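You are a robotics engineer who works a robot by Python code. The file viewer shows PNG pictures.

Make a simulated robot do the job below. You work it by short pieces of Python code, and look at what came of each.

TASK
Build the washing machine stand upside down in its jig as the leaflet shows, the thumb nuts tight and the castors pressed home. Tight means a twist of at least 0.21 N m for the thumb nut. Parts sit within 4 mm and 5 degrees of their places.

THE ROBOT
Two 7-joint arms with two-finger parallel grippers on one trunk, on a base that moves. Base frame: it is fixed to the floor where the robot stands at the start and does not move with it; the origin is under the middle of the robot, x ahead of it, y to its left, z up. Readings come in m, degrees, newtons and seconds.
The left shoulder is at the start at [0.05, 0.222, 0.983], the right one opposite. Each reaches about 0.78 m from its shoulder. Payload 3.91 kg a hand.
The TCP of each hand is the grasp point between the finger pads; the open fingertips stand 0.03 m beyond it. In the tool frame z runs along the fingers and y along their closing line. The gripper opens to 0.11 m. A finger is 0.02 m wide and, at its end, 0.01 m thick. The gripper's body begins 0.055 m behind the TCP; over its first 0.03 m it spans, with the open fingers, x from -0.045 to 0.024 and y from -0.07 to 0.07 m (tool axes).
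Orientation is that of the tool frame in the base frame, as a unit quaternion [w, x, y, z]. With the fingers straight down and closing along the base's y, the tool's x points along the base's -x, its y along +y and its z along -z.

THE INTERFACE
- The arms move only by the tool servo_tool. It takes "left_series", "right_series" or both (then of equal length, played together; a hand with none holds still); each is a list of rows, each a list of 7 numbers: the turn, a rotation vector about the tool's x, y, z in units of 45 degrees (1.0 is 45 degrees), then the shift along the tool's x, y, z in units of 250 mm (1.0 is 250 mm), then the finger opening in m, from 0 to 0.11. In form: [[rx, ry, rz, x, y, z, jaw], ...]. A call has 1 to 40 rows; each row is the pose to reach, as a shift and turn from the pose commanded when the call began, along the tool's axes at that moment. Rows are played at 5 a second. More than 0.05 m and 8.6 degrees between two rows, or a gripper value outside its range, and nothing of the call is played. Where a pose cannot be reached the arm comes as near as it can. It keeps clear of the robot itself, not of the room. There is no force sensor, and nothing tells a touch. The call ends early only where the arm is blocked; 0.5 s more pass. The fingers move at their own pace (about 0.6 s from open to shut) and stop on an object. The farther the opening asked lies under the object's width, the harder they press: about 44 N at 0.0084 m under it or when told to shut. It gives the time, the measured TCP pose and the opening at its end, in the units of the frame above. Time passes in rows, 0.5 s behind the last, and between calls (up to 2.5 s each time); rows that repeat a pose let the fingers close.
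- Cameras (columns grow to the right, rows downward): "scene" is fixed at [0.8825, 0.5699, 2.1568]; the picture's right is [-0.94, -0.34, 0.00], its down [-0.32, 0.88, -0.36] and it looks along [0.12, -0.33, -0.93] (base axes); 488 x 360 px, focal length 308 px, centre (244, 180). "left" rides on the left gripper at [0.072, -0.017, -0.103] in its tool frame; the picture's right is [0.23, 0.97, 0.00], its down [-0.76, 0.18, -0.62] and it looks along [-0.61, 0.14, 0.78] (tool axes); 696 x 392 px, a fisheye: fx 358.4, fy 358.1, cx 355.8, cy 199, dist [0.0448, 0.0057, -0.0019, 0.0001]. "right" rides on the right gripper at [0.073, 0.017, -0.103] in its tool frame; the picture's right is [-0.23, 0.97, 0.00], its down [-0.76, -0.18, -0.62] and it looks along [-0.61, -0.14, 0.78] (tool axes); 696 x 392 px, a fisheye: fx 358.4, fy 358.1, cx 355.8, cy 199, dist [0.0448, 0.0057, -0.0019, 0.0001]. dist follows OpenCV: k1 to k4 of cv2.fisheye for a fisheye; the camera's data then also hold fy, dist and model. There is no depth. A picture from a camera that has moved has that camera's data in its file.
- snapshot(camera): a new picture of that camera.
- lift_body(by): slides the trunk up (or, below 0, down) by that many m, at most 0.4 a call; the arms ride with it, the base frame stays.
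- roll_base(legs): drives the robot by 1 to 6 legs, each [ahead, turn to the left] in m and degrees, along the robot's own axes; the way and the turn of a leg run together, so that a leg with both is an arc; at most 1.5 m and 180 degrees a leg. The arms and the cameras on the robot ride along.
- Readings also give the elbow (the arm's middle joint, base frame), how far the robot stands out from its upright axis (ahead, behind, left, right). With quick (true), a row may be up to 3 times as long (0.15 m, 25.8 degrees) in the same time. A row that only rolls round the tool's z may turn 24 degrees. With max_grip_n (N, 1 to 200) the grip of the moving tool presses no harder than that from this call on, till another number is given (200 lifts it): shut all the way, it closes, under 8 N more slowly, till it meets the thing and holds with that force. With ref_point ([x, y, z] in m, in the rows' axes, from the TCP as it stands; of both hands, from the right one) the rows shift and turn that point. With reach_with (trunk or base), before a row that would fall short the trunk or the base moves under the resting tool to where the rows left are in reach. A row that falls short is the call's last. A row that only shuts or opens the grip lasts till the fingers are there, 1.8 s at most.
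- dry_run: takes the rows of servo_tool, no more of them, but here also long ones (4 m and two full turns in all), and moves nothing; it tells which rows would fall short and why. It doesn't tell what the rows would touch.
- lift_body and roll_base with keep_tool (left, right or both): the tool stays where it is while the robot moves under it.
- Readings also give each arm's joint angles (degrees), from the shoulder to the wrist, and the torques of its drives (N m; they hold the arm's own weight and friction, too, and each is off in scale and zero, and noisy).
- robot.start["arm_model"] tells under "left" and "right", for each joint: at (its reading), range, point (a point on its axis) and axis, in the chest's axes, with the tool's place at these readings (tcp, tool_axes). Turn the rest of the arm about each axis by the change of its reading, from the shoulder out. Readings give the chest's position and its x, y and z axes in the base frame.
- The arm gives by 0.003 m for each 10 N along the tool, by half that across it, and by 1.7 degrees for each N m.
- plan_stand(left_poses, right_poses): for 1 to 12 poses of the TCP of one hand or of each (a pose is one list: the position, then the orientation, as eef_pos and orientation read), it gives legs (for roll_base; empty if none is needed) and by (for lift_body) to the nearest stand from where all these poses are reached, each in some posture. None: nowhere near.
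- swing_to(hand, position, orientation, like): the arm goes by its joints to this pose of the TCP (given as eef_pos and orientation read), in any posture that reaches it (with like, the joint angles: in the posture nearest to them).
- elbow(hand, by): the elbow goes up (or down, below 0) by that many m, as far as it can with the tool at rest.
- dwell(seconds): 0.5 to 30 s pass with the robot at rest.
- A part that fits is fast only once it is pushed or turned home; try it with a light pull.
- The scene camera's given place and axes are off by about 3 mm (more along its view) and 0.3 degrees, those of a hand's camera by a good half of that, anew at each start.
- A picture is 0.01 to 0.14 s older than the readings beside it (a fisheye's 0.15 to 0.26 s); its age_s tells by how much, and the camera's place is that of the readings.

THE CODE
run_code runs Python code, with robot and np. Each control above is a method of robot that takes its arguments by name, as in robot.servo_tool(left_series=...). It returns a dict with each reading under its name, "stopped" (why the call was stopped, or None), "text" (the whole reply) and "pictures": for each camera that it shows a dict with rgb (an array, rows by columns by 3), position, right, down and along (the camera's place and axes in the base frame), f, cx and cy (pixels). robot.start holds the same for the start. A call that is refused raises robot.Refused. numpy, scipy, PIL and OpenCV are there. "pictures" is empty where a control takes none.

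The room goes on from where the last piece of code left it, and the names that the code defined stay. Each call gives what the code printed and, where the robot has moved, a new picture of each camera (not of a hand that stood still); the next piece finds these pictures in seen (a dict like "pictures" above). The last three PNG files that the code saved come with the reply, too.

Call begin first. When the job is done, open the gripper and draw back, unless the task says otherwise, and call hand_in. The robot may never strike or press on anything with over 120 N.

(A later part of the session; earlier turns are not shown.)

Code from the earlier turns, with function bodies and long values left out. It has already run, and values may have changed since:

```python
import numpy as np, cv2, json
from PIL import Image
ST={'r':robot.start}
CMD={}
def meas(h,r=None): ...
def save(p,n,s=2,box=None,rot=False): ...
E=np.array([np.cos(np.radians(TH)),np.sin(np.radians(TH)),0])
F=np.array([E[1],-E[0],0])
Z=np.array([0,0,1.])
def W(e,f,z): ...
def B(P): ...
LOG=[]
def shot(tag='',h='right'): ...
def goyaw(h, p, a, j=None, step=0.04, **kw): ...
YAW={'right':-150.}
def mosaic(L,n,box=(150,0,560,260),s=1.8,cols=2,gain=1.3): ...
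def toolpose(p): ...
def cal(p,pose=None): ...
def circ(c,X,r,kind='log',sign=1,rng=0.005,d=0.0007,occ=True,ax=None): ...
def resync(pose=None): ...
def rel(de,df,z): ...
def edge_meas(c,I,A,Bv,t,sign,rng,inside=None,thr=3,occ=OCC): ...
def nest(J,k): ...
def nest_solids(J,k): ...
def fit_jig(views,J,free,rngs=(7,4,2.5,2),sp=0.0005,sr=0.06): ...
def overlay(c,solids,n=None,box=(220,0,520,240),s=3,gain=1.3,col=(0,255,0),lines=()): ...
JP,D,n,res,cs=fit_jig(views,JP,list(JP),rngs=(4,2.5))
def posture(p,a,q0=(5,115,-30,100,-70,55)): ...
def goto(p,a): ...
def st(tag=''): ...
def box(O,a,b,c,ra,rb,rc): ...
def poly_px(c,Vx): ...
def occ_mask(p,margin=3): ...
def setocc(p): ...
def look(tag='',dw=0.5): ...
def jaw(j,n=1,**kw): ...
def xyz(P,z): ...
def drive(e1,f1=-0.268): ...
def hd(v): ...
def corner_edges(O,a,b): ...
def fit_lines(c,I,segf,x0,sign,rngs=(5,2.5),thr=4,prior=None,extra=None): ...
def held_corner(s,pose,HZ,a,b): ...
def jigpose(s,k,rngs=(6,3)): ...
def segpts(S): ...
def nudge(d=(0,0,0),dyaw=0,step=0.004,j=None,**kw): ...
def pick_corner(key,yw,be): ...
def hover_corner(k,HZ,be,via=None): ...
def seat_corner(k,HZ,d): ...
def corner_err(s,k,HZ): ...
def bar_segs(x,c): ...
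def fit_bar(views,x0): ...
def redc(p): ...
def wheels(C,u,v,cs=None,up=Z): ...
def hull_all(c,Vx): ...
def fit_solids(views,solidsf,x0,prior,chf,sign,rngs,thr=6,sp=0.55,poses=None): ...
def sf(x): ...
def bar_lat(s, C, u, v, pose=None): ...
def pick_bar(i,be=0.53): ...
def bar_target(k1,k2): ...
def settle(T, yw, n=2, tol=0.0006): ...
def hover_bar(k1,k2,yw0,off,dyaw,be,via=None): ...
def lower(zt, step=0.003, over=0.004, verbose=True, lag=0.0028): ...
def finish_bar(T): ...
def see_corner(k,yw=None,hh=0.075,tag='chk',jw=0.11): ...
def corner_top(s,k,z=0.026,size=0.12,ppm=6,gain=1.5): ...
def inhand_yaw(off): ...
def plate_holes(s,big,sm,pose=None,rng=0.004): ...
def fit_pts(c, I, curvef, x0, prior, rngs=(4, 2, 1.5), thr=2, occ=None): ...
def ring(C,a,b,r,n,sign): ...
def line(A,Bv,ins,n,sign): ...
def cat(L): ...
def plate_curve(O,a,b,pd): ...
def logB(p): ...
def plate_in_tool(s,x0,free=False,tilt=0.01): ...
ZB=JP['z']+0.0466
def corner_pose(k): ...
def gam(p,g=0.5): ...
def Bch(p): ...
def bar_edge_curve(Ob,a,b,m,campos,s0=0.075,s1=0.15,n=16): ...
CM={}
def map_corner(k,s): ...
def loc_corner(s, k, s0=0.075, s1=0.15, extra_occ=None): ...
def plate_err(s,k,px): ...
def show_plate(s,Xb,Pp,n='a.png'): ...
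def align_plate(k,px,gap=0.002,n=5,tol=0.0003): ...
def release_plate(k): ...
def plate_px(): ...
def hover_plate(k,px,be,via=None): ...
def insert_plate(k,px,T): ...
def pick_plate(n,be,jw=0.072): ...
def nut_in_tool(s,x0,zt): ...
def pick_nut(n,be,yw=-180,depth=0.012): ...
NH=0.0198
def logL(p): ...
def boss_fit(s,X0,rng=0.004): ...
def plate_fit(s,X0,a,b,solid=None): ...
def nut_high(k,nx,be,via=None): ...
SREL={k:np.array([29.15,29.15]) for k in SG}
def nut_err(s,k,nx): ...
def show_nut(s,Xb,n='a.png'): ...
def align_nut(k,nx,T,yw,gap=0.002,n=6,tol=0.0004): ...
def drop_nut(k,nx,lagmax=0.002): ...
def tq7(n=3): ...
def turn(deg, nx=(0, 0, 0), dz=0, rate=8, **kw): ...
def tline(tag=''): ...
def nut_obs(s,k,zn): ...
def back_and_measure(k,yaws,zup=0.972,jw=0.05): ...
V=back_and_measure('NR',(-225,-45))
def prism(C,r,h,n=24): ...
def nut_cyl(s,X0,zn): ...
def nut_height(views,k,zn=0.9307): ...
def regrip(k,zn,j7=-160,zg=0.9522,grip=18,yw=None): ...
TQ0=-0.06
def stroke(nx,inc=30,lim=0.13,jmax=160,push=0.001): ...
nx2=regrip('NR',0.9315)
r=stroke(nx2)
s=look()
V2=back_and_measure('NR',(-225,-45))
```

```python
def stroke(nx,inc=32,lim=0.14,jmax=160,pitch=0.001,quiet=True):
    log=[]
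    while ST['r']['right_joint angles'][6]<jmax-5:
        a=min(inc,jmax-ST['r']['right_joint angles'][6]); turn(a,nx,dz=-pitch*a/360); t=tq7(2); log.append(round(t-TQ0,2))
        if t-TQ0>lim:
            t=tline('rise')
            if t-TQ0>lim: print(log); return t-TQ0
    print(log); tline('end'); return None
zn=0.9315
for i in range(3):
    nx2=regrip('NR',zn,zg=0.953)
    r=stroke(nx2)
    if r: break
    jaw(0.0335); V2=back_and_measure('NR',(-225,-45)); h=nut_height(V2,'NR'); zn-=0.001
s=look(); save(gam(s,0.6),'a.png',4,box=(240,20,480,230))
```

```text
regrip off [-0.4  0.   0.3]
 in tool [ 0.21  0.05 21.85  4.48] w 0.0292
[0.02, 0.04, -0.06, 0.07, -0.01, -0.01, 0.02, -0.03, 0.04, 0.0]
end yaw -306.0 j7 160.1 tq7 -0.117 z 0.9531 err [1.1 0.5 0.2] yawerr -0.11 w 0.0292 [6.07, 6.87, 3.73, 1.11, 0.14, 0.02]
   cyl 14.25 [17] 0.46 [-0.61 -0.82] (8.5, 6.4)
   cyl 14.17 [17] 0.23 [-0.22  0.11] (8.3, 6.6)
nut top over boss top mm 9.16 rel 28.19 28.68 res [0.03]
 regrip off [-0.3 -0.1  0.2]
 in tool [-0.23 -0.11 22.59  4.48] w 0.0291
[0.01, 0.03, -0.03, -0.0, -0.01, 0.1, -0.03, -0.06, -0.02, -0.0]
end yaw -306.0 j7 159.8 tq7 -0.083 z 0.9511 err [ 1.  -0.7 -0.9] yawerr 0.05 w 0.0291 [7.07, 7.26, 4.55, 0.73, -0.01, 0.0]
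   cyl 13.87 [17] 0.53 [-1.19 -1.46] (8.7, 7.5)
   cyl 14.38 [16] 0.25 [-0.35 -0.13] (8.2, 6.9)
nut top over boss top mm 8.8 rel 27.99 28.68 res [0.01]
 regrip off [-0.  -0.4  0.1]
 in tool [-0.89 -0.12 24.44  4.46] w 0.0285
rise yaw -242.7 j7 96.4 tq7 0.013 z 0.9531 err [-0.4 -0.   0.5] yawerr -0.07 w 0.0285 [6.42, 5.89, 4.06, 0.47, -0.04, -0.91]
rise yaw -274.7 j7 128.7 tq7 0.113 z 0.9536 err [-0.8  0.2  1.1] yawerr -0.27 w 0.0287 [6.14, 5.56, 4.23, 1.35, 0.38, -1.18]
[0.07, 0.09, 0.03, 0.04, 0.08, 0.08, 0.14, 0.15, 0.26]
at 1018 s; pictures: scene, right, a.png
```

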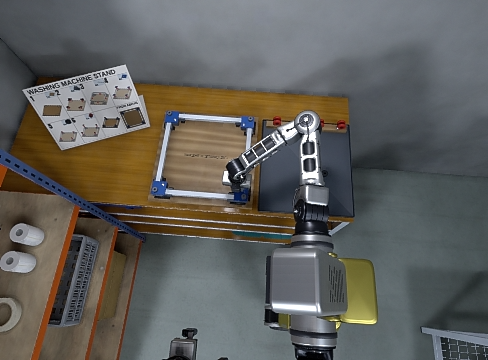

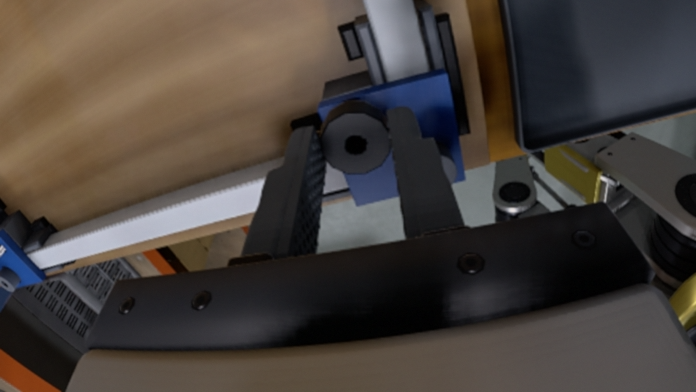

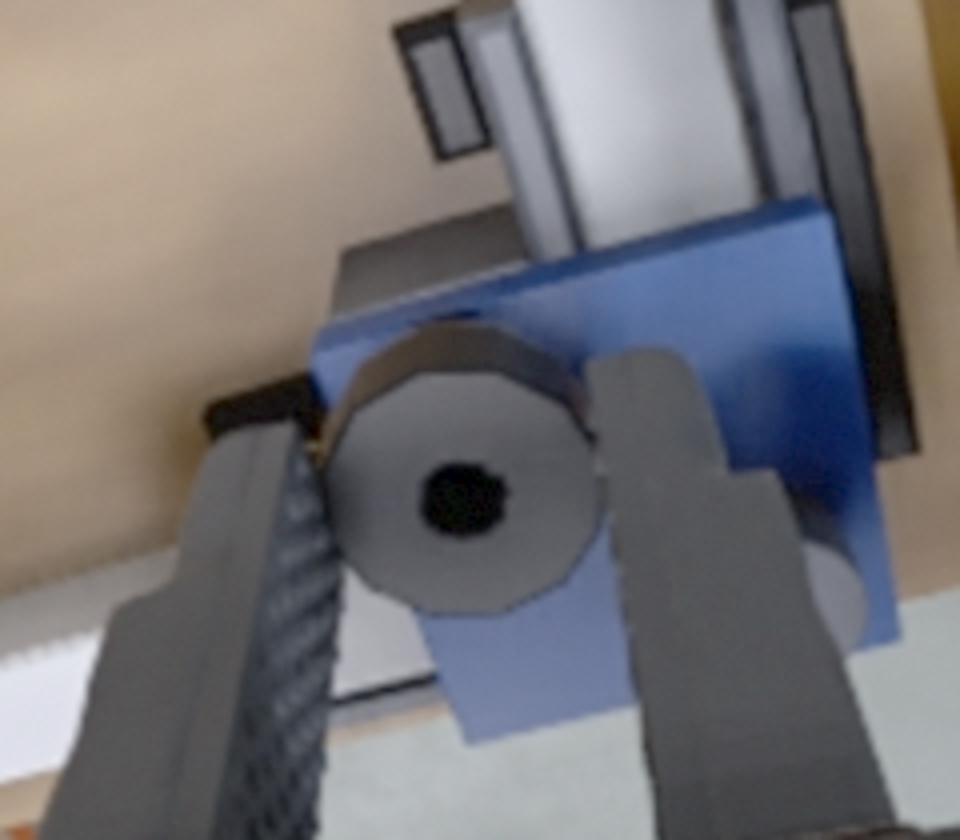

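```python
nudge(max_grip_n=30); tline('grip30')
PICS=[shot('tight')]
while ST['r']['right_joint angles'][6]<164:
    turn(4,nx2); t0=ST['r']['right_joint torques'][6]-TQ0; t=tq7(4)-TQ0; print(round(YAW['right'],1),ST['r']['right_joint angles'][6],round(t0,2),round(t,3),ST['r']['right_width']); PICS.append(shot('tight'))
    if t>0.36: break
tline()
mosaic([gam(p,0.6) for p in PICS[-8:]],'a.png',box=(300,85,420,195),s=3.5,cols=4,gain=1.2)
```

```text
grip30 yaw -274.7 j7 129.1 tq7 0.08 z 0.9536 err [-0.8  0.1  1.1] yawerr -0.27 w 0.0284 [6.18, 5.4, 4.22, 1.43, 0.35, -1.21]
-278.7 132.6 0.31 0.177 0.0284
-282.7 136.6 0.3 0.208 0.0284
-286.7 140.9 0.31 0.218 0.0284
-290.7 144.4 0.32 0.208 0.0284
-294.7 148.5 0.32 0.243 0.0284
-298.7 152.5 0.37 0.225 0.0284
-302.7 156.5 0.41 0.255 0.0284
-306.7 160.5 0.44 0.292 0.0284
-310.7 164.5 0.44 0.282 0.0284
 yaw -310.7 j7 164.5 tq7 0.11 z 0.9535 err [-0.7  0.4  1. ] yawerr -0.05 w 0.0284 [6.97, 6.41, 4.5, 0.51, -0.09, -0.75]
at 1038 s; pictures: scene, right, a.png
```

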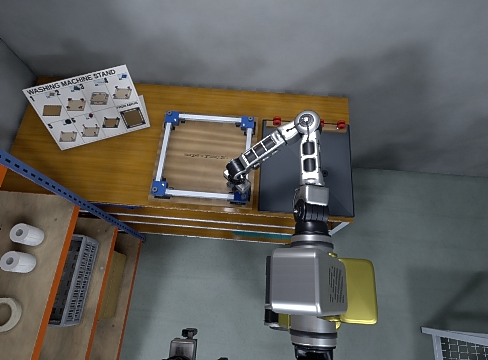

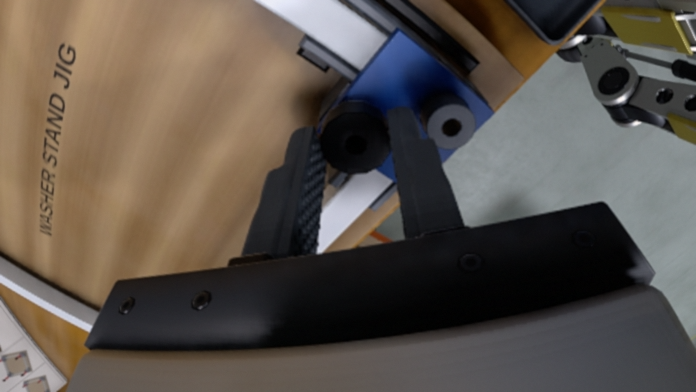

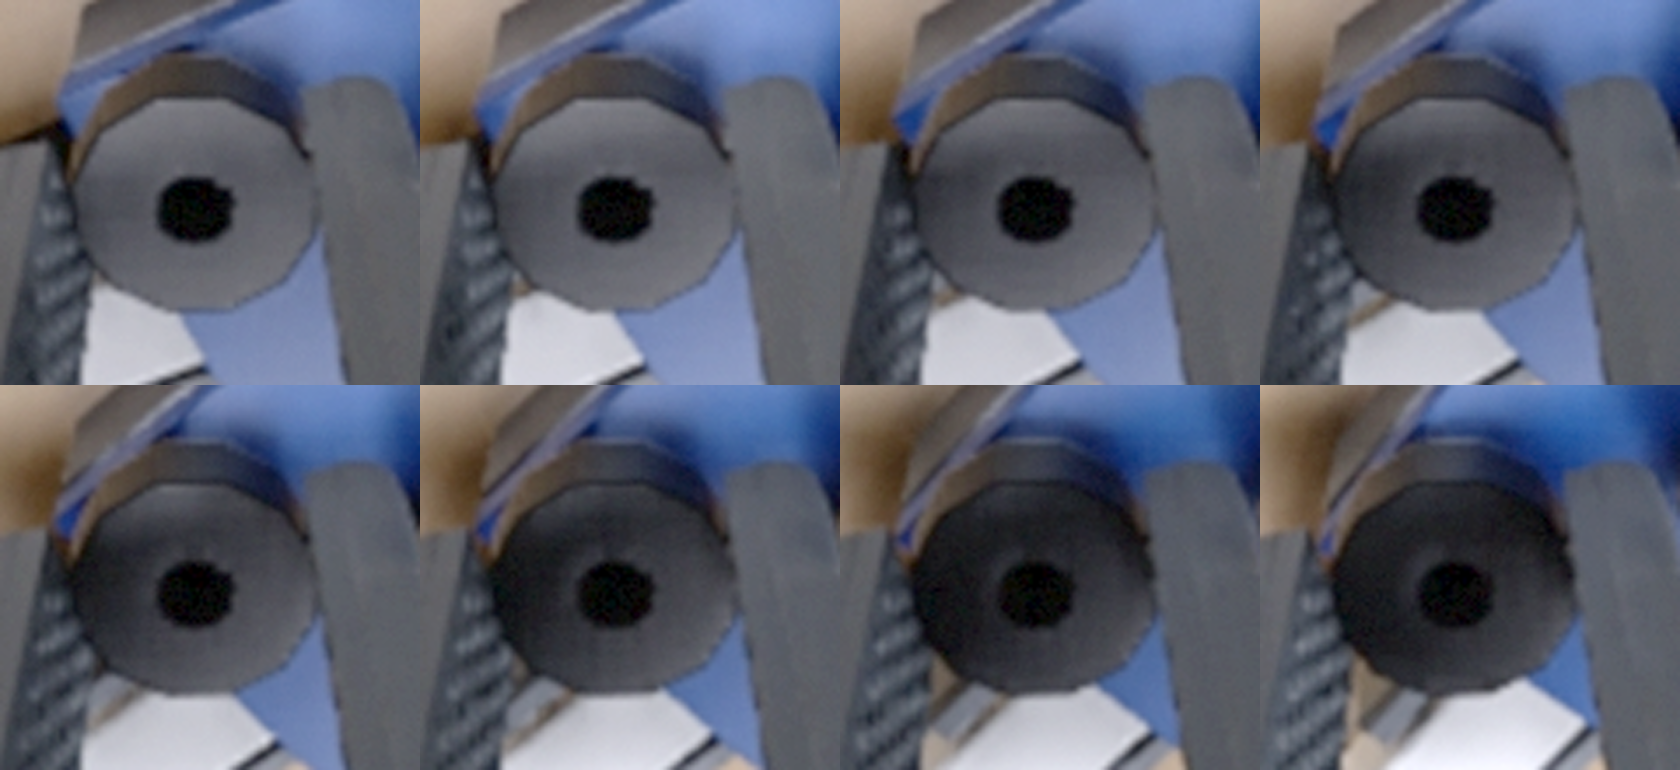

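```python
jaw(0.0335,max_grip_n=200); V2=back_and_measure('NR',(-225,-45)); h=nut_height(V2,'NR',zn=0.9295)
Image.fromarray(corner_top(V2[1],'NR',z=0.034,size=0.11)).save('c.png')
goyaw('right',xyz(CMD['right'][0],1.02),-135); goyaw('right',rel(0.22,0.22,1.03),-180)
nx=pick_nut('n2',0.47)
T,yw,sH,Xb=nut_high('NL',nx,1.08)
```

```text
cyl 14.25 [19] 0.26 [-0.81 -0.71] (8.6, 7.0)
   cyl 14.32 [15] 0.26 [-0.29  0.07] (8.2, 6.6)
nut top over boss top mm 7.53 rel 28.17 29.25 res [0.03]
base [ 0.466 -0.264 16.1  ]
 B [0.7339 0.1641 0.911 ] err [ 0.   0.4 -1. ] rerr [ 0.    0.   -0.02] w 0.0423 q [  2 108 -40 121 -94  49  26] tq [6.1, 7.77, 3.38, 0.51, 0.18, -0.01, -0.06]
nut [ 0.  -0.4  0. ] 7.902360439300537
 d [ 1.1  1.  -2.8] 7.7
 d [ 0.2  0.2 -0.4] 7.4
 B [0.7341 0.1641 0.8936] err [-0.6 -0.  -0.4] rerr [ 0.    0.   -0.02] w 0.0288 q [  0 104 -39 120 -97  49  27] tq [5.63, 7.33, 3.43, 0.91, 0.13, -0.07, -0.05]
 B [0.7337 0.164  1.0302] err [-0.9 -0.1  0.2] rerr [ 0.    0.   -0.02] w 0.0288 q [ 16 124 -38 126 -71  58  14] tq [4.14, 6.54, 3.25, -1.74, 0.07, -0.17, 0.0]
in tool [ 0.03 -0.34 18.34  4.4 ] (24, 0.18008235181905857)
in tool [ 0.08 -0.32 18.34  4.32] (24, 0.10974465278114263)
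contact TCP [1.3829 0.1184 0.9581] -135.5199194327705
base [ 1.09  -0.265 15.   ]
 B [1.3831 0.1193 1.015 ] err [0.2 0.9 0. ] rerr [-0.06 -0.22 -0.07] w 0.0288 q [  3 111 -17 127 -81  67 -13] tq [7.06, 6.98, 3.6, -0.17, 0.18, -0.17, -0.01]
boss [-0.5  0.3 46.6] 9.44235897064209
at 1072 s; pictures: scene, right, left, c.png, b.png, a.png
```

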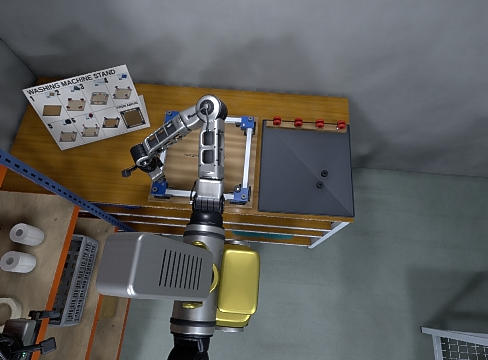

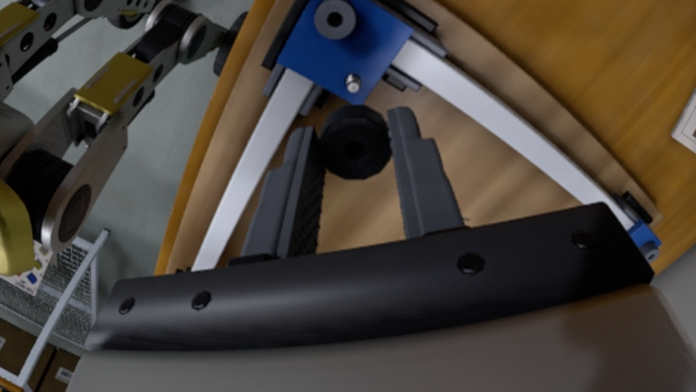

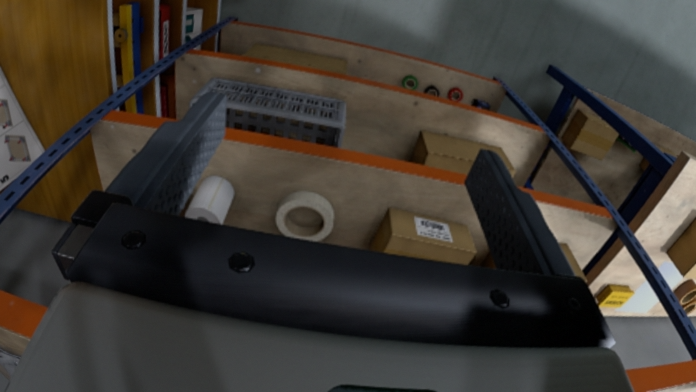

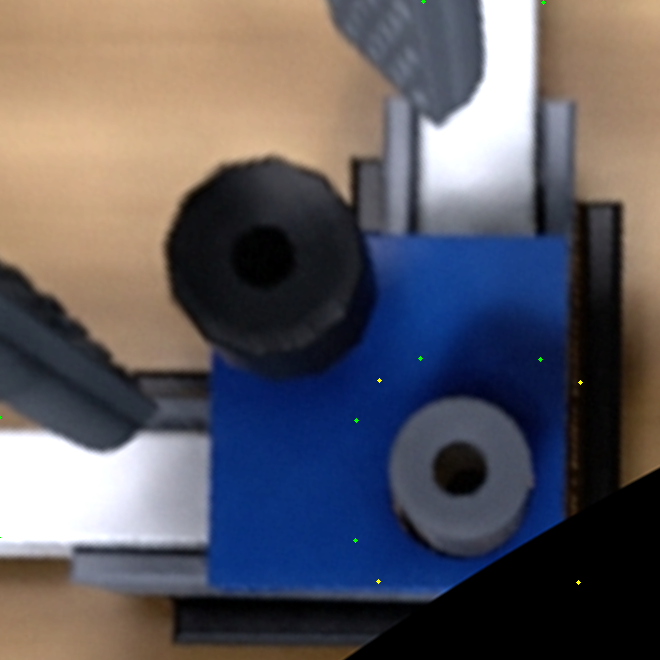

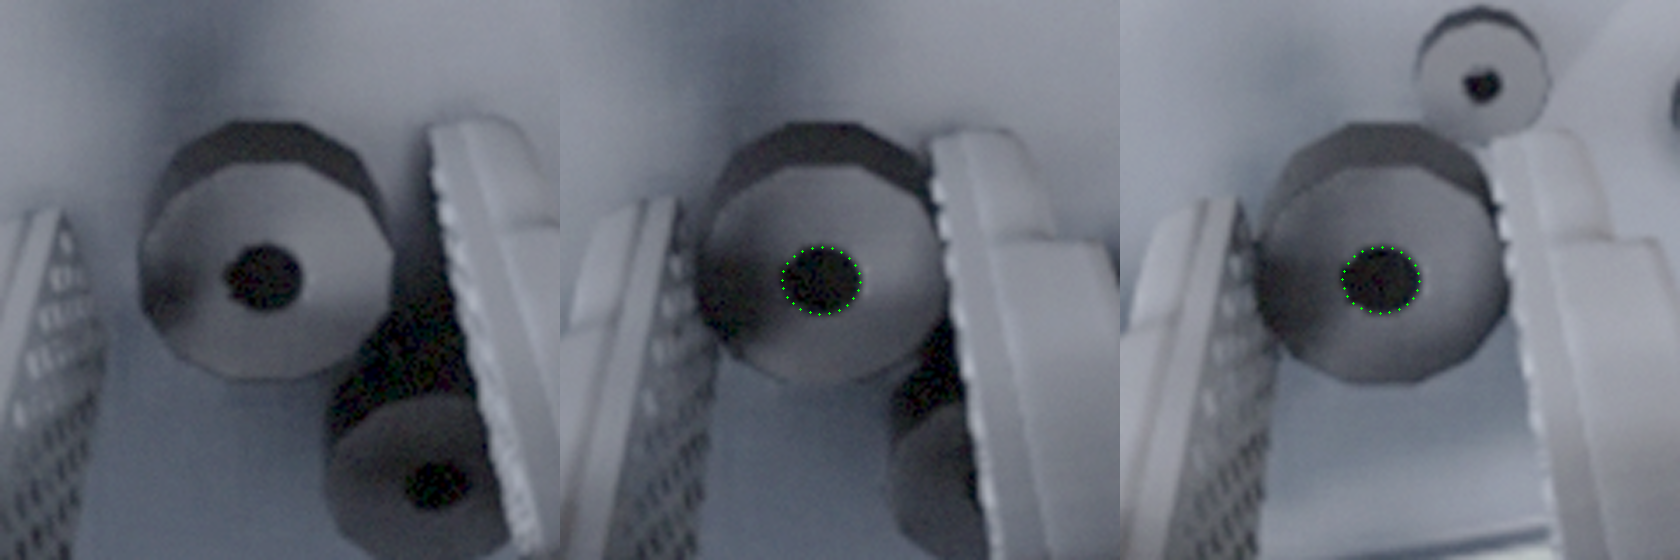

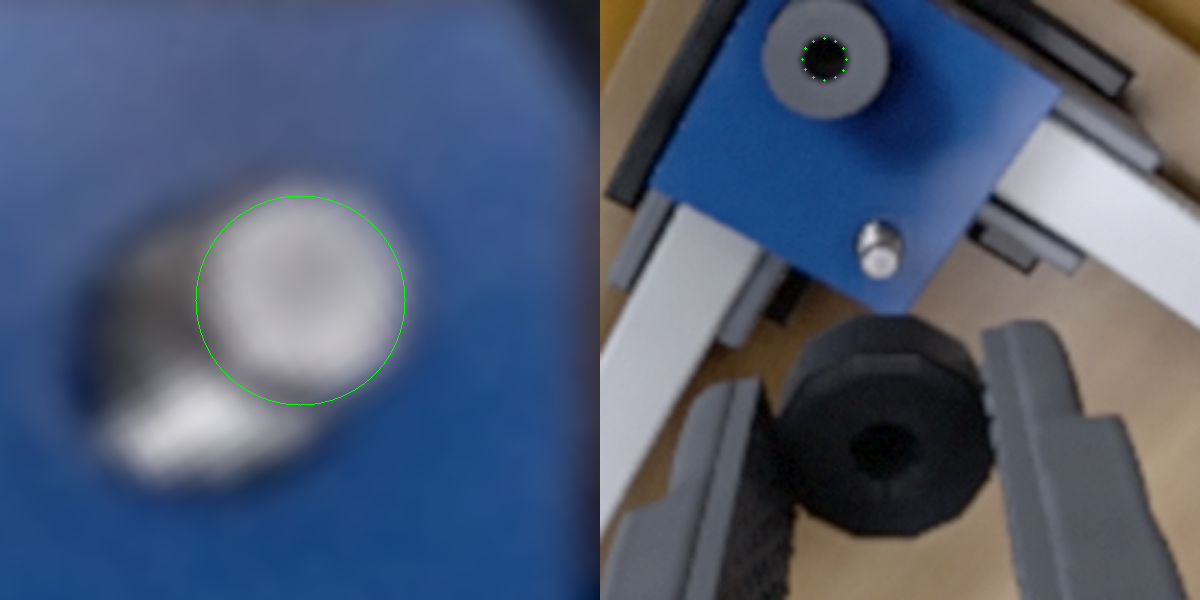

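```python
SREL['NL']=np.array([29.2,29.3])
d=align_nut('NL',nx,T,yw,n=4,tol=0.0005)
d=drop_nut('NL',nx)
assert d[2]<-0.0065
TOT={'NR':1511}
def stroke(k,nx,jmax=160,pitch=0.001,fine=False):
    log=[]; hist=[]
    if fine: nudge(max_grip_n=30)
    while ST['r']['right_joint angles'][6]<jmax-3:
        a=min(6 if fine else 30,jmax-ST['r']['right_joint angles'][6]); turn(a,nx,dz=-pitch*a/360); TOT[k]=TOT.get(k,0)+a
        t=ST['r']['right_joint torques'][6]-TQ0; log.append(round(t,2))
        if fine:
            hist.append(t)
            if (len(hist)>=2 and np.mean(hist[-2:])>=0.42) or t>0.55: print(log,'total',round(TOT[k])); tline('tight'); return 'tight'
        elif t>0.21:
            fine=True; log.append('fine'); nudge(max_grip_n=30)
    print(log,'total',round(TOT[k])); tline('end'); return 'fine' if fine and np.mean(hist[-3:] or [t])>0.2 else 'run'
def first_stroke(k,nx):
    lag=meas('right')[0][2]-CMD['right'][0][2]; nudge(Z*(lag-0.0019),max_grip_n=18)
    return stroke(k,nx*[1,0.5,1],pitch=0.0005)
print(first_stroke('NL',nx))
s=look(); save(gam(s,0.6),'a.png',4,box=(240,20,480,230))
```

```text
err [ 1.58 -1.65  4.94] 9.8
 err [ 0.41 -0.84  0.75] 9.7
 err [-0.14  0.12  1.95] 9.7
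[-0.23  0.02  0.68] 9.7 z 0.9591 lag -0.3 [6.5, 6.97, 3.81, 0.42, 0.16, -0.08, -0.08]
[-1.12  0.24 -0.8 ] 9.7 z 0.9569 lag -1.5 [6.54, 6.26, 3.19, 0.61, 0.21, 0.08, -0.1]
[-0.81  0.01 -1.36] 9.7 z 0.9565 lag -0.9 [5.84, 6.82, 2.99, 0.77, 0.24, 0.15, -0.06]
[-0.43 -0.06 -1.87] 9.6 z 0.9569 lag 0.5 [5.99, 6.45, 3.55, 0.62, 0.21, 0.2, -0.09]
[-0.38 -0.13 -2.89] 9.8 z 0.9554 lag 0.0 [6.46, 6.67, 3.58, 0.81, 0.13, 0.04, -0.05]
[-0.44  0.12 -3.78] 9.8 z 0.9549 lag 0.5 [5.94, 7.07, 3.35, 0.96, 0.29, 0.38, -0.05]
[-0.05 -0.01 -4.02] 9.9 z 0.9548 lag 1.4 [5.66, 6.72, 3.01, 1.13, 0.33, 0.65, -0.04]
[-0.14  0.12 -5.33] 9.8 z 0.952 lag -0.4 [5.62, 7.02, 2.7, 0.41, 0.1, 0.82, -0.06]
[-0.07 -0.11 -7.  ] 9.6 z 0.9515 lag 0.1 [5.25, 7.13, 2.78, 0.43, 0.08, 0.97, -0.11]
[ 0.07 -0.19 -6.31] 9.6 z 0.9514 lag 1.0 [4.97, 6.59, 2.36, 0.58, 0.39, 0.81, -0.04]
[ 0.13 -0.12 -6.31] 9.6 z 0.9514 lag 2.0 [4.63, 6.73, 2.0, 0.43, 0.02, 0.82, -0.07]
Traceback (most recent call last):
  File "code82", line 5, in <module>
    assert d[2]<-0.0065
           ^^^^^^^^^^^^
AssertionError
at 1088 s; pictures: scene, right, a.png, c.png
```

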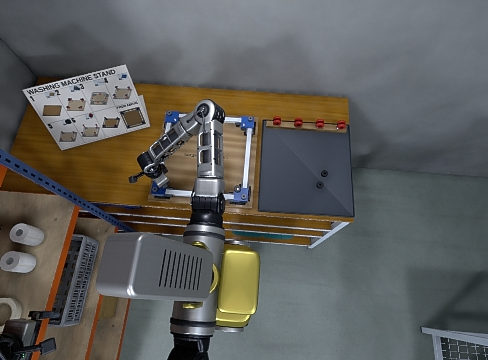

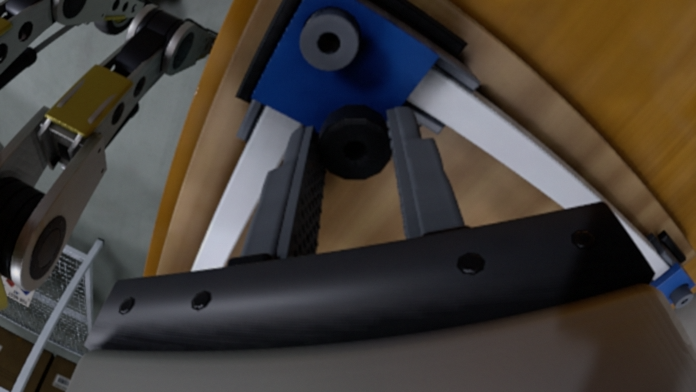

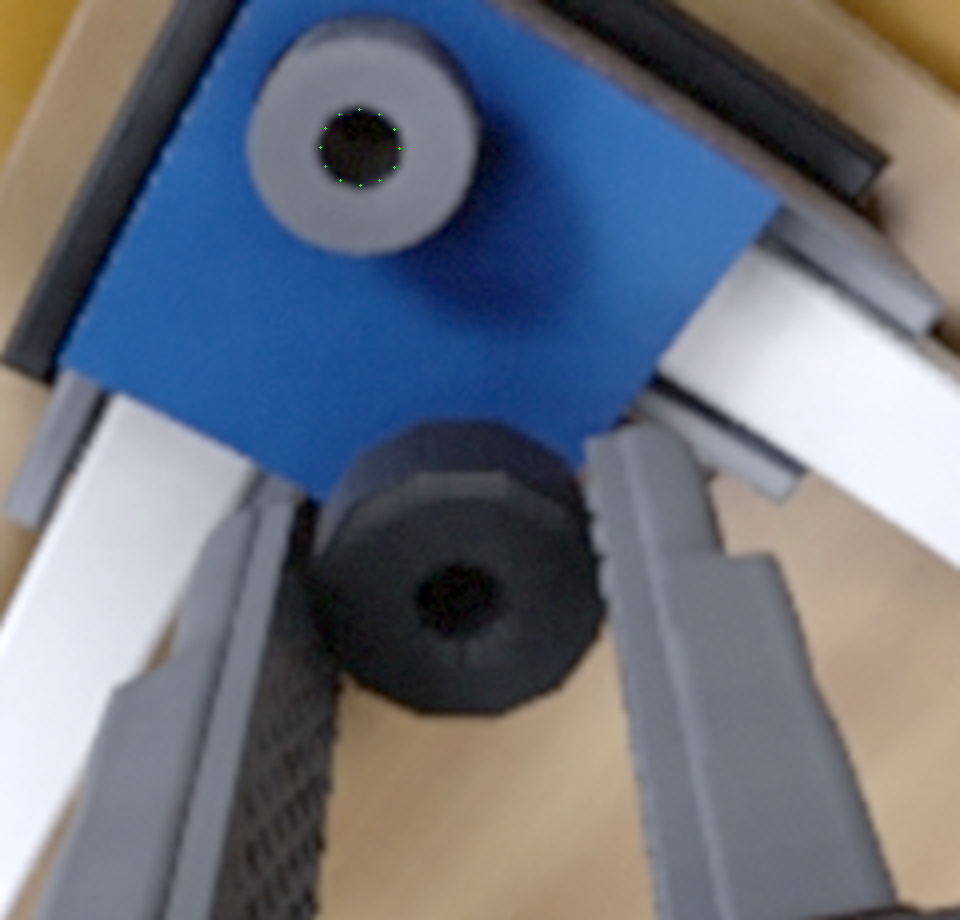

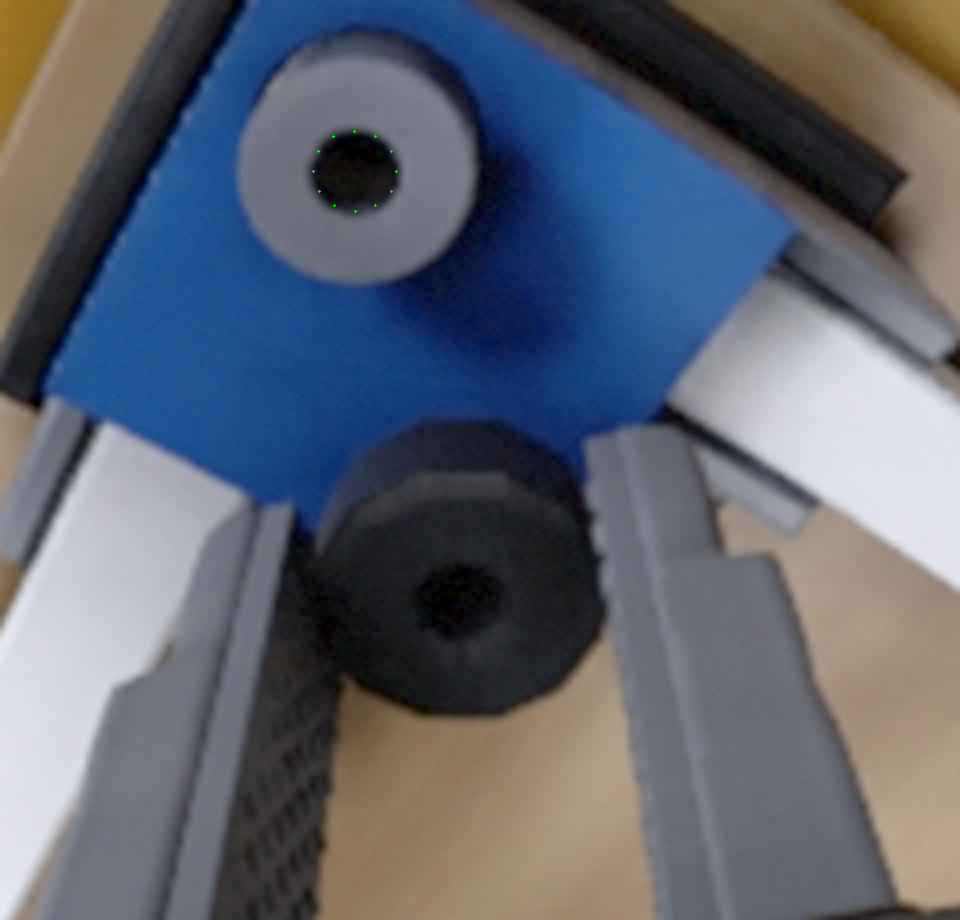

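```python
TOT={'NR':1511}
def stroke(k,nx,jmax=160,pitch=0.001,fine=False):
    log=[]; hist=[]; t=0
    if fine: nudge(max_grip_n=30)
    while ST['r']['right_joint angles'][6]<jmax-3:
        a=min(6 if fine else 30,jmax-ST['r']['right_joint angles'][6]); turn(a,nx,dz=-pitch*a/360); TOT[k]=TOT.get(k,0)+a
        t=ST['r']['right_joint torques'][6]-TQ0; log.append(round(t,2))
        if fine:
            hist.append(t)
            if (len(hist)>=2 and np.mean(hist[-2:])>=0.42) or t>0.55: print(log,'total',round(TOT[k])); tline('tight'); return 'tight'
        elif t>0.21:
            fine=True; log.append('fine'); nudge(max_grip_n=30)
    print(log,'total',round(TOT[k])); tline('end'); return 'fine' if fine and np.mean(hist[-3:] or [t])>0.2 else 'run'
def first_stroke(k,nx,jmax=160):
    lag=meas('right')[0][2]-CMD['right'][0][2]; nudge(Z*(lag-0.0019),max_grip_n=18)
    return stroke(k,nx*[1,0.5,1],pitch=0.0005,jmax=jmax)
def measure_yaws(k):
    O,a,b=nest(JP,k); dg=hd(a+b); y=YAW['right']; j=ST['r']['right_joint angles'][6]
    return [c for c in dg+180*np.arange(-3,3) if abs(j+y-c)<166]
def let_go(k,zn):
    ys=measure_yaws(k); jaw(max(0.033,ST['r']['right_width']+0.0042)); V=back_and_measure(k,ys)
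    return nut_height(V,k,zn) if len(V)>1 else None
state=first_stroke('NL',nx); print(state)
nudge(Z*0.0015)
h=let_go('NL',0.9325)
```

```text
[0.04, 0.08, 0.06, 0.06, 0.05, 0.1] total 170
end yaw -305.6 j7 160.2 tq7 0.003 z 0.9518 err [ 0.6 -0.2  2.5] yawerr -0.01 w 0.0293 [4.55, 6.73, 2.55, 0.57, -0.1, 0.32]
run
at 1103 s; pictures: scene, right
```

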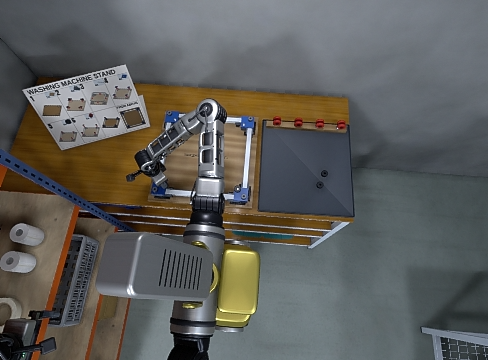

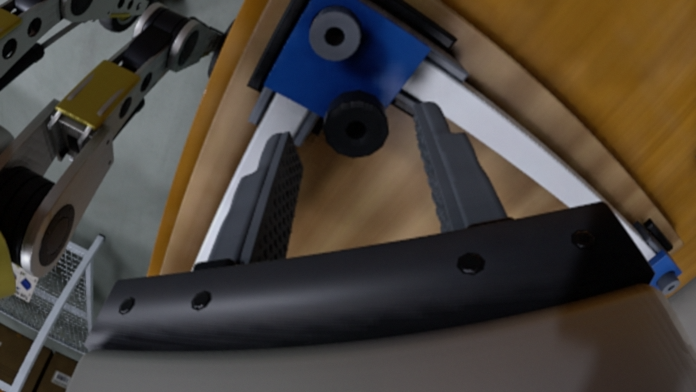

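```python
def measure_yaws(k):
    O,a,b=nest(JP,k); dg=hd(a+b); y0=YAW['right']+ST['r']['right_joint angles'][6]; out=[]
    for c in dg+180*np.arange(-3,3):
        cc=float(np.clip(c,y0-160,y0+160))
        if abs(cc-c)<25: out.append(cc)
    return out
def screw(k,state='run',n=6):
    for i in range(n):
        zn=max(0.9297,0.9337-TOT[k]/360*0.001)
        nx2=regrip(k,zn,zg=0.953 if state=='run' else 0.9522)
        state=stroke(k,nx2,fine=(state=='fine'))
        if state=='tight': PICS.append(look('tight'+k))
        h=let_go(k,zn-0.001 if zn>0.931 else 0.9297)
        if state=='tight': break
    nudge(max_grip_n=200); return state
state=screw('NL'); print(state)
Image.fromarray(corner_top(LOG[-1],'NL',z=0.034,size=0.11)).save('c.png')
```

```text
regrip off [-0.4  0.5  0.8]
 in tool [-0.08  0.09 20.58  4.44] w 0.0292
[0.08, -0.01, 0.12, 0.12, -0.05, 0.09, 0.12, 0.1, 0.11, 0.09, 0.07] total 490
end yaw -305.9 j7 159.8 tq7 -0.02 z 0.9521 err [-1.3  0.1  0.3] yawerr 0.38 w 0.0292 [6.16, 7.79, 3.75, 1.37, 0.36, 0.7]
   cyl 14.45 [19] 0.48 [ 0.34 -0.13] (9.2, 7.7)
   cyl 14.11 [17] 0.4 [-0.27  0.2 ] (9.6, 6.3)
nut top over boss top mm 10.7 rel 29.06 28.82 res [0.02]
 regrip off [ 0.  -1.3 -0.6]
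 in tool [ 0.25  0.08 20.07  4.01] w 0.0287
[0.06, 0.13, 0.11, 0.08, 0.09, 0.15, 0.1, 0.08, 0.08, 0.09, 0.07] total 810
end yaw -305.9 j7 160.2 tq7 -0.073 z 0.9519 err [-0.6  1.1  0.3] yawerr -0.12 w 0.0287 [6.43, 7.26, 3.99, 0.57, -0.23, 0.17]
   cyl 14.38 [18] 0.34 [ 0.21 -0.05] (9.3, 7.4)
   cyl 13.86 [16] 0.56 [-0.58  0.28] (9.7, 6.2)
nut top over boss top mm 9.45 rel 29.12 28.98 res [0.01]
 regrip off [-0.5  0.1 -0.8]
 in tool [ 0.18  0.07 20.72  4.27] w 0.0282
[0.11, 0.08, 0.08, 0.08, 0.05, 0.08, 0.08, 0.03, 0.06, 0.11, 0.07] total 1130
end yaw -305.8 j7 159.9 tq7 -0.053 z 0.95 err [-0.9 -0.8 -1.7] yawerr 0.03 w 0.0282 [6.91, 6.56, 4.41, 0.69, -0.13, -0.63]
   cyl 13.88 [21] 0.57 [ 0.98 -0.43] (9.1, 7.2)
   cyl 14.5 [16] 0.36 [ 0.1 -0.1] (10.0, 6.0)
nut top over boss top mm 8.33 rel 28.71 28.47 res [0.12]
 regrip off [-0.5  0.  -0.7]
 in tool [ 0.1   0.42 21.74  4.16] w 0.0272
[0.09, 0.09, 0.08, 0.06, 0.08, -0.05, 0.14, 0.15, 0.13, 0.2, 0.26, 'fine'] total 1450
end yaw -305.8 j7 159.8 tq7 -0.067 z 0.9519 err [-0.3  0.1 -0.5] yawerr 0.19 w 0.0273 [7.06, 7.36, 4.37, 1.1, 0.11, -0.06]
   cyl 14.16 [19] 0.52 [ 0.61 -0.37] (9.2, 7.3)
   cyl 14.27 [16] 0.29 [-0.16 -0.01] (9.7, 6.2)
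nut top over boss top mm 7.57 rel 28.73 28.77 res [0.04]
 regrip off [-0.2 -0.2 -0.3]
 in tool [ 1.51 -0.25 22.22  3.86] w 0.0276
[0.26, 0.24, 0.08, 0.34, 0.29, 0.34, 0.39, 0.37, 0.48] total 1504
tight yaw -39.8 j7 -105.9 tq7 0.25 z 0.953 err [-1.8  0.  -0.2] yawerr -0.08 w 0.0269 [5.94, 6.81, 3.88, 2.17, 0.91, 0.53]
   cyl 14.31 [18] 0.27 [ 0.23 -0.09] (9.2, 7.5)
   cyl 13.82 [17] 0.44 [-0.42  0.44] (10.0, 6.5)
nut top over boss top mm 7.49 rel 29.23 28.93 res [0.]
tight
at 1249 s; pictures: scene, c.png
```

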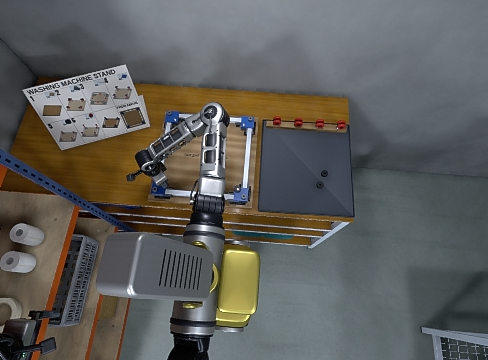

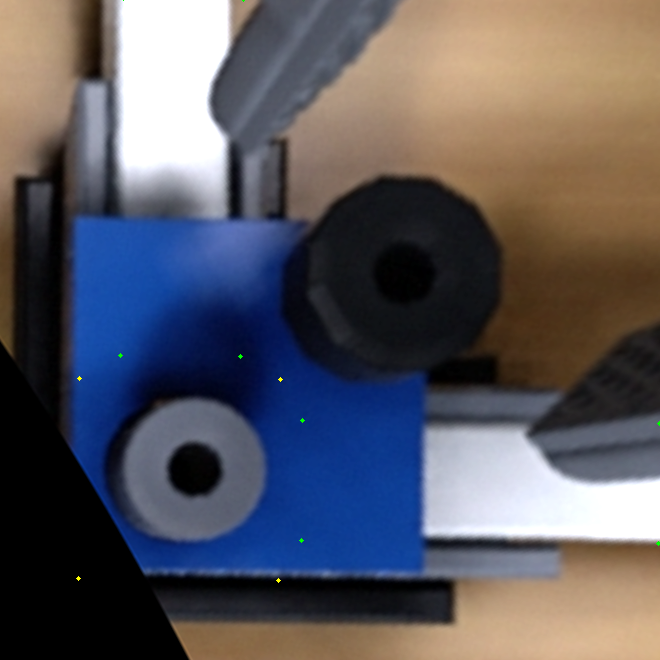

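```python
_regrip=regrip
def regrip(*a,**kw):
    x=_regrip(*a,**kw); x[0]=np.clip(x[0],-0.6,0.6); return x
goyaw('right',xyz(CMD['right'][0],1.02),-135); goyaw('right',rel(0.22,0.22,1.03),-180)
nx=pick_nut('n3',0.43)
T,yw,sH,Xb=nut_high('FL',nx,1.19,via=W(1.36,0.40,1.04))
```

```text
STOPPED: stopped in leg 2: the robot was blocked (the scanner: something stands in the base's way); the commanded pose is now the measured one
base [ 0.619 -0.265 16.6  ]
Traceback (most recent call last):
  File "code85", line 6, in <module>
    nx=pick_nut('n3',0.43)
  File "code72", line 14, in pick_nut
    X=FE[n]; drive(be); jaw(0.042); goto(xyz(X,1.0),yw); goyaw('right',xyz(X,0.912),yw,step=0.02); s=look('picknut'); st()
                                    ~~~~^^^^^^^^^^^^^^^
  File "code37", line 12, in goto
    err,q=posture(p,a); assert err<1 and abs(q[6])<168,(err,q)
                               ^^^^^^^^^^^^^^^^^^^^^^^
AssertionError: (np.float64(9.70765636733665), array([ 52.41146811, 147.        , -89.95655567, 142.53949102,
       -86.36891437,  54.27165197,  -4.98034885]))
at 1260 s; pictures: scene, right, left
```

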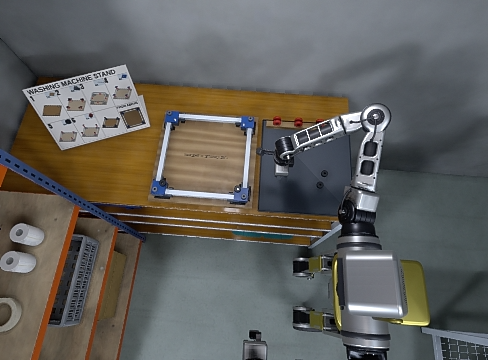

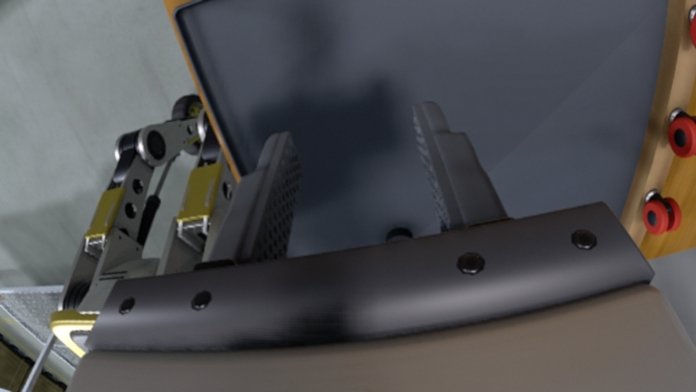

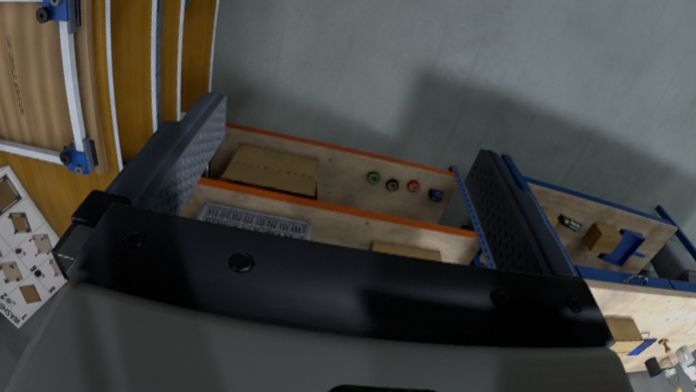

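```python
_drive=drive
def drive(e1,f1=None): _drive(e1,f1 if f1 is not None else (-0.277 if e1<0.7 else -0.27))
nx=pick_nut('n3',0.43)
T,yw,sH,Xb=nut_high('FL',nx,1.19,via=W(1.36,0.40,1.04))
```

```text
base [ 0.429 -0.267 14.5  ]
 B [0.6997 0.1792 0.913 ] err [0.6 0.9 1. ] rerr [0.23 0.03 0.21] w 0.042 q [  1 105 -36 118 -92  52  22] tq [6.44, 8.07, 3.39, 0.52, 0.13, -0.11, -0.06]
nut [ 0.1 -0.2  0. ] 7.369373321533203
 d [-1.2 -0.3 -3.1] 7.7
 d [0.9 0.7 0.6] 7.4
 d [0.8 0.7 0.5] 7.3
 d [-0.6 -0.2 -0.1] 7.1
 B [0.6998 0.1788 0.8924] err [ 0.5  1.2 -0.5] rerr [0.23 0.03 0.21] w 0.028 q [ -1 101 -36 116 -96  52  23] tq [5.9, 7.62, 3.56, 0.95, 0.14, -0.06, -0.05]
 B [0.6982 0.176  1.0288] err [-1.1 -1.6 -1.2] rerr [0.23 0.03 0.21] w 0.028 q [ 13 122 -34 123 -71  59  13] tq [4.56, 6.58, 3.74, -1.61, 0.14, -0.09, -0.02]
in tool [-0.65 -0.42 18.    4.39] (24, 0.18501027806846532)
in tool [-0.57 -0.44 18.    4.42] (24, 0.1278679120482637)
contact TCP [1.3796 0.4408 0.9577] -225.5199194327705
base [ 1.187 -0.268 15.6  ]
 B [1.3808 0.4446 1.0163] err [1.2 3.9 1.3] rerr [ 0.04  0.16 -0.03] w 0.028 q [  4 117 -58  68 -38  60  -8] tq [3.77, 11.23, 2.36, -4.73, 0.12, -0.16, -0.03]
boss [ 0.7 -0.5 46.6] 9.496912002563477
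at 1284 s; pictures: scene, right, left, b.png, a.png
```

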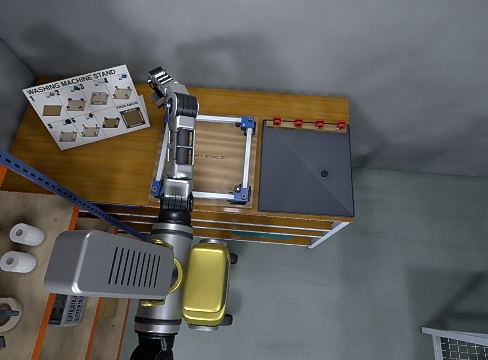

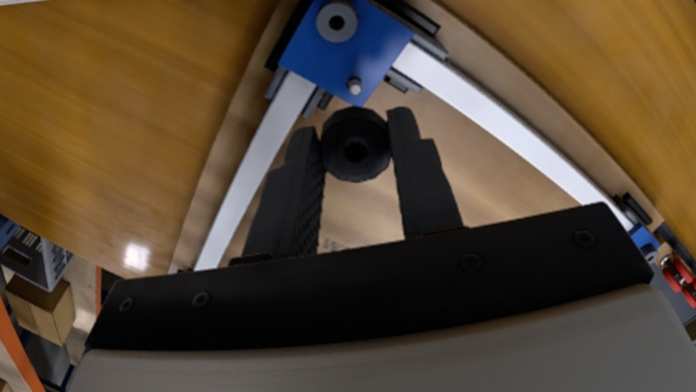

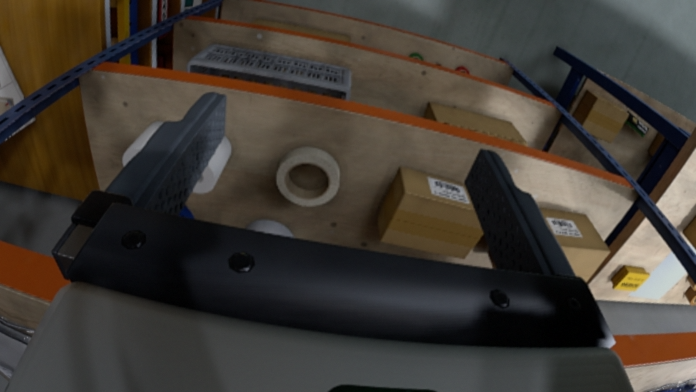

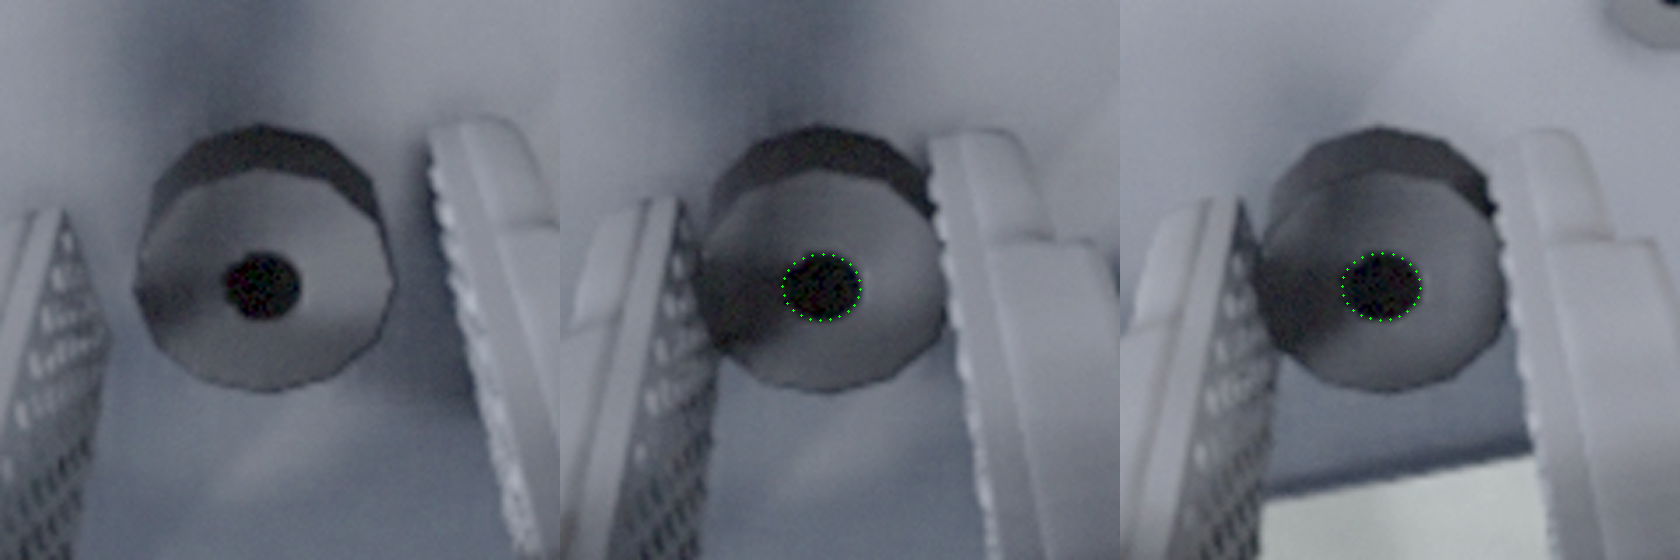

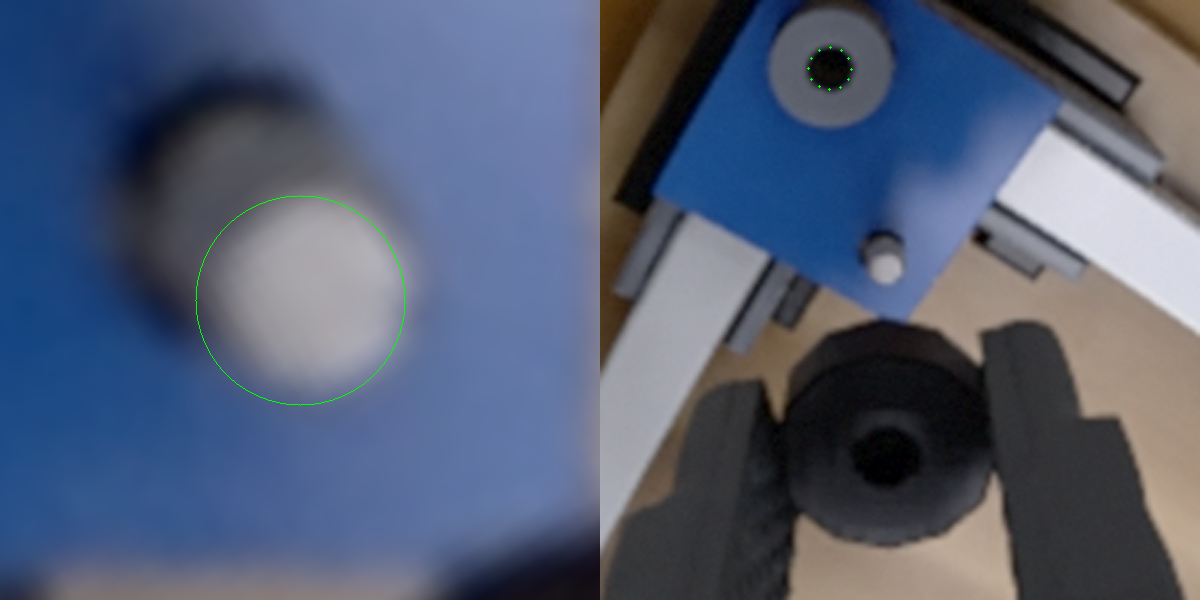

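```python
SREL['FL']=np.array([29.5,28.7])
d=align_nut('FL',nx,T,yw,n=4,tol=0.0005)
d=drop_nut('FL',nx)
assert d[2]<-0.005
state=first_stroke('FL',nx); print(state)
nudge(Z*0.0015)
h=let_go('FL',0.9325); st()
```

```text
err [0.26 0.6  4.01] 8.9
 err [-0.43  0.4   3.47] 9.0
 err [0.59 0.24 1.13] 9.3
 err [-0.5  -0.56  1.88] 9.1
[-0.53  0.25  0.58] 9.3 z 0.9593 lag 0.8 [3.47, 11.63, 2.39, -4.08, 0.14, -0.04, -0.05]
[-0.57  0.24 -0.85] 9.3 z 0.957 lag -0.5 [3.66, 11.48, 2.38, -4.4, 0.17, -0.08, -0.06]
[-0.35  0.25 -1.51] 9.4 z 0.9564 lag -0.1 [3.86, 11.42, 1.79, -4.01, 0.05, -0.08, -0.04]
[-0.46  0.25 -1.5 ] 9.3 z 0.9564 lag 0.9 [3.58, 11.4, 2.16, -4.15, 0.04, -0.02, -0.04]
[-0.41  0.08 -2.65] 9.2 z 0.9544 lag -0.1 [3.36, 11.46, 2.19, -4.21, 0.05, -0.07, -0.1]
[-0.38  0.26 -3.6 ] 9.3 z 0.9537 lag 0.2 [3.21, 11.84, 1.45, -5.14, -0.37, -0.02, -0.06]
[-0.34  0.19 -3.55] 9.3 z 0.9541 lag 1.6 [3.0, 11.7, 1.4, -4.84, -0.44, -0.06, -0.12]
[-0.02 -0.17 -4.55] 9.3 z 0.9531 lag 1.6 [3.42, 11.46, 2.04, -4.12, 0.01, -0.07, -0.02]
[ 0.71 -0.55 -6.7 ] 9.5 z 0.9513 lag 0.8 [3.69, 12.34, 1.84, -5.64, -0.28, -0.58, -0.03]
[ 0.61 -0.68 -6.85] 9.5 z 0.9513 lag 1.8 [2.6, 11.37, 0.91, -3.99, -0.47, 0.12, -0.07]
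[ 0.71 -0.64 -6.87] 9.5 z 0.9513 lag 2.8 [2.77, 10.72, 1.25, -3.83, -0.16, -0.18, 0.0]
[0.11, 0.07, 0.07, 0.04, 0.08, 0.09, 0.09] total 190
end yaw -416.0 j7 158.2 tq7 -0.027 z 0.9506 err [-0.6  0.5  1.5] yawerr -0.22 w 0.0284 [5.59, 7.77, -0.71, -3.94, 0.1, 0.1]
run
   cyl 14.33 [17] 0.36 [0.45 0.77] (7.2, 6.1)
   cyl 14.34 [19] 0.35 [-0.24 -0.12] (9.8, 6.4)
nut top over boss top mm 12.16 rel 28.44 29.15 res [0.11]
 B [1.3793 0.4413 0.9731] err [-0.1  1.4  1.1] rerr [ 0.27 -0.24  0.09] w 0.0503 q [  5 112 -59  68 -42  57  -6] tq [3.05, 11.15, 2.25, -4.18, 0.23, -0.1, 0.0]
at 1319 s; pictures: scene, right, a.png, c.png
```

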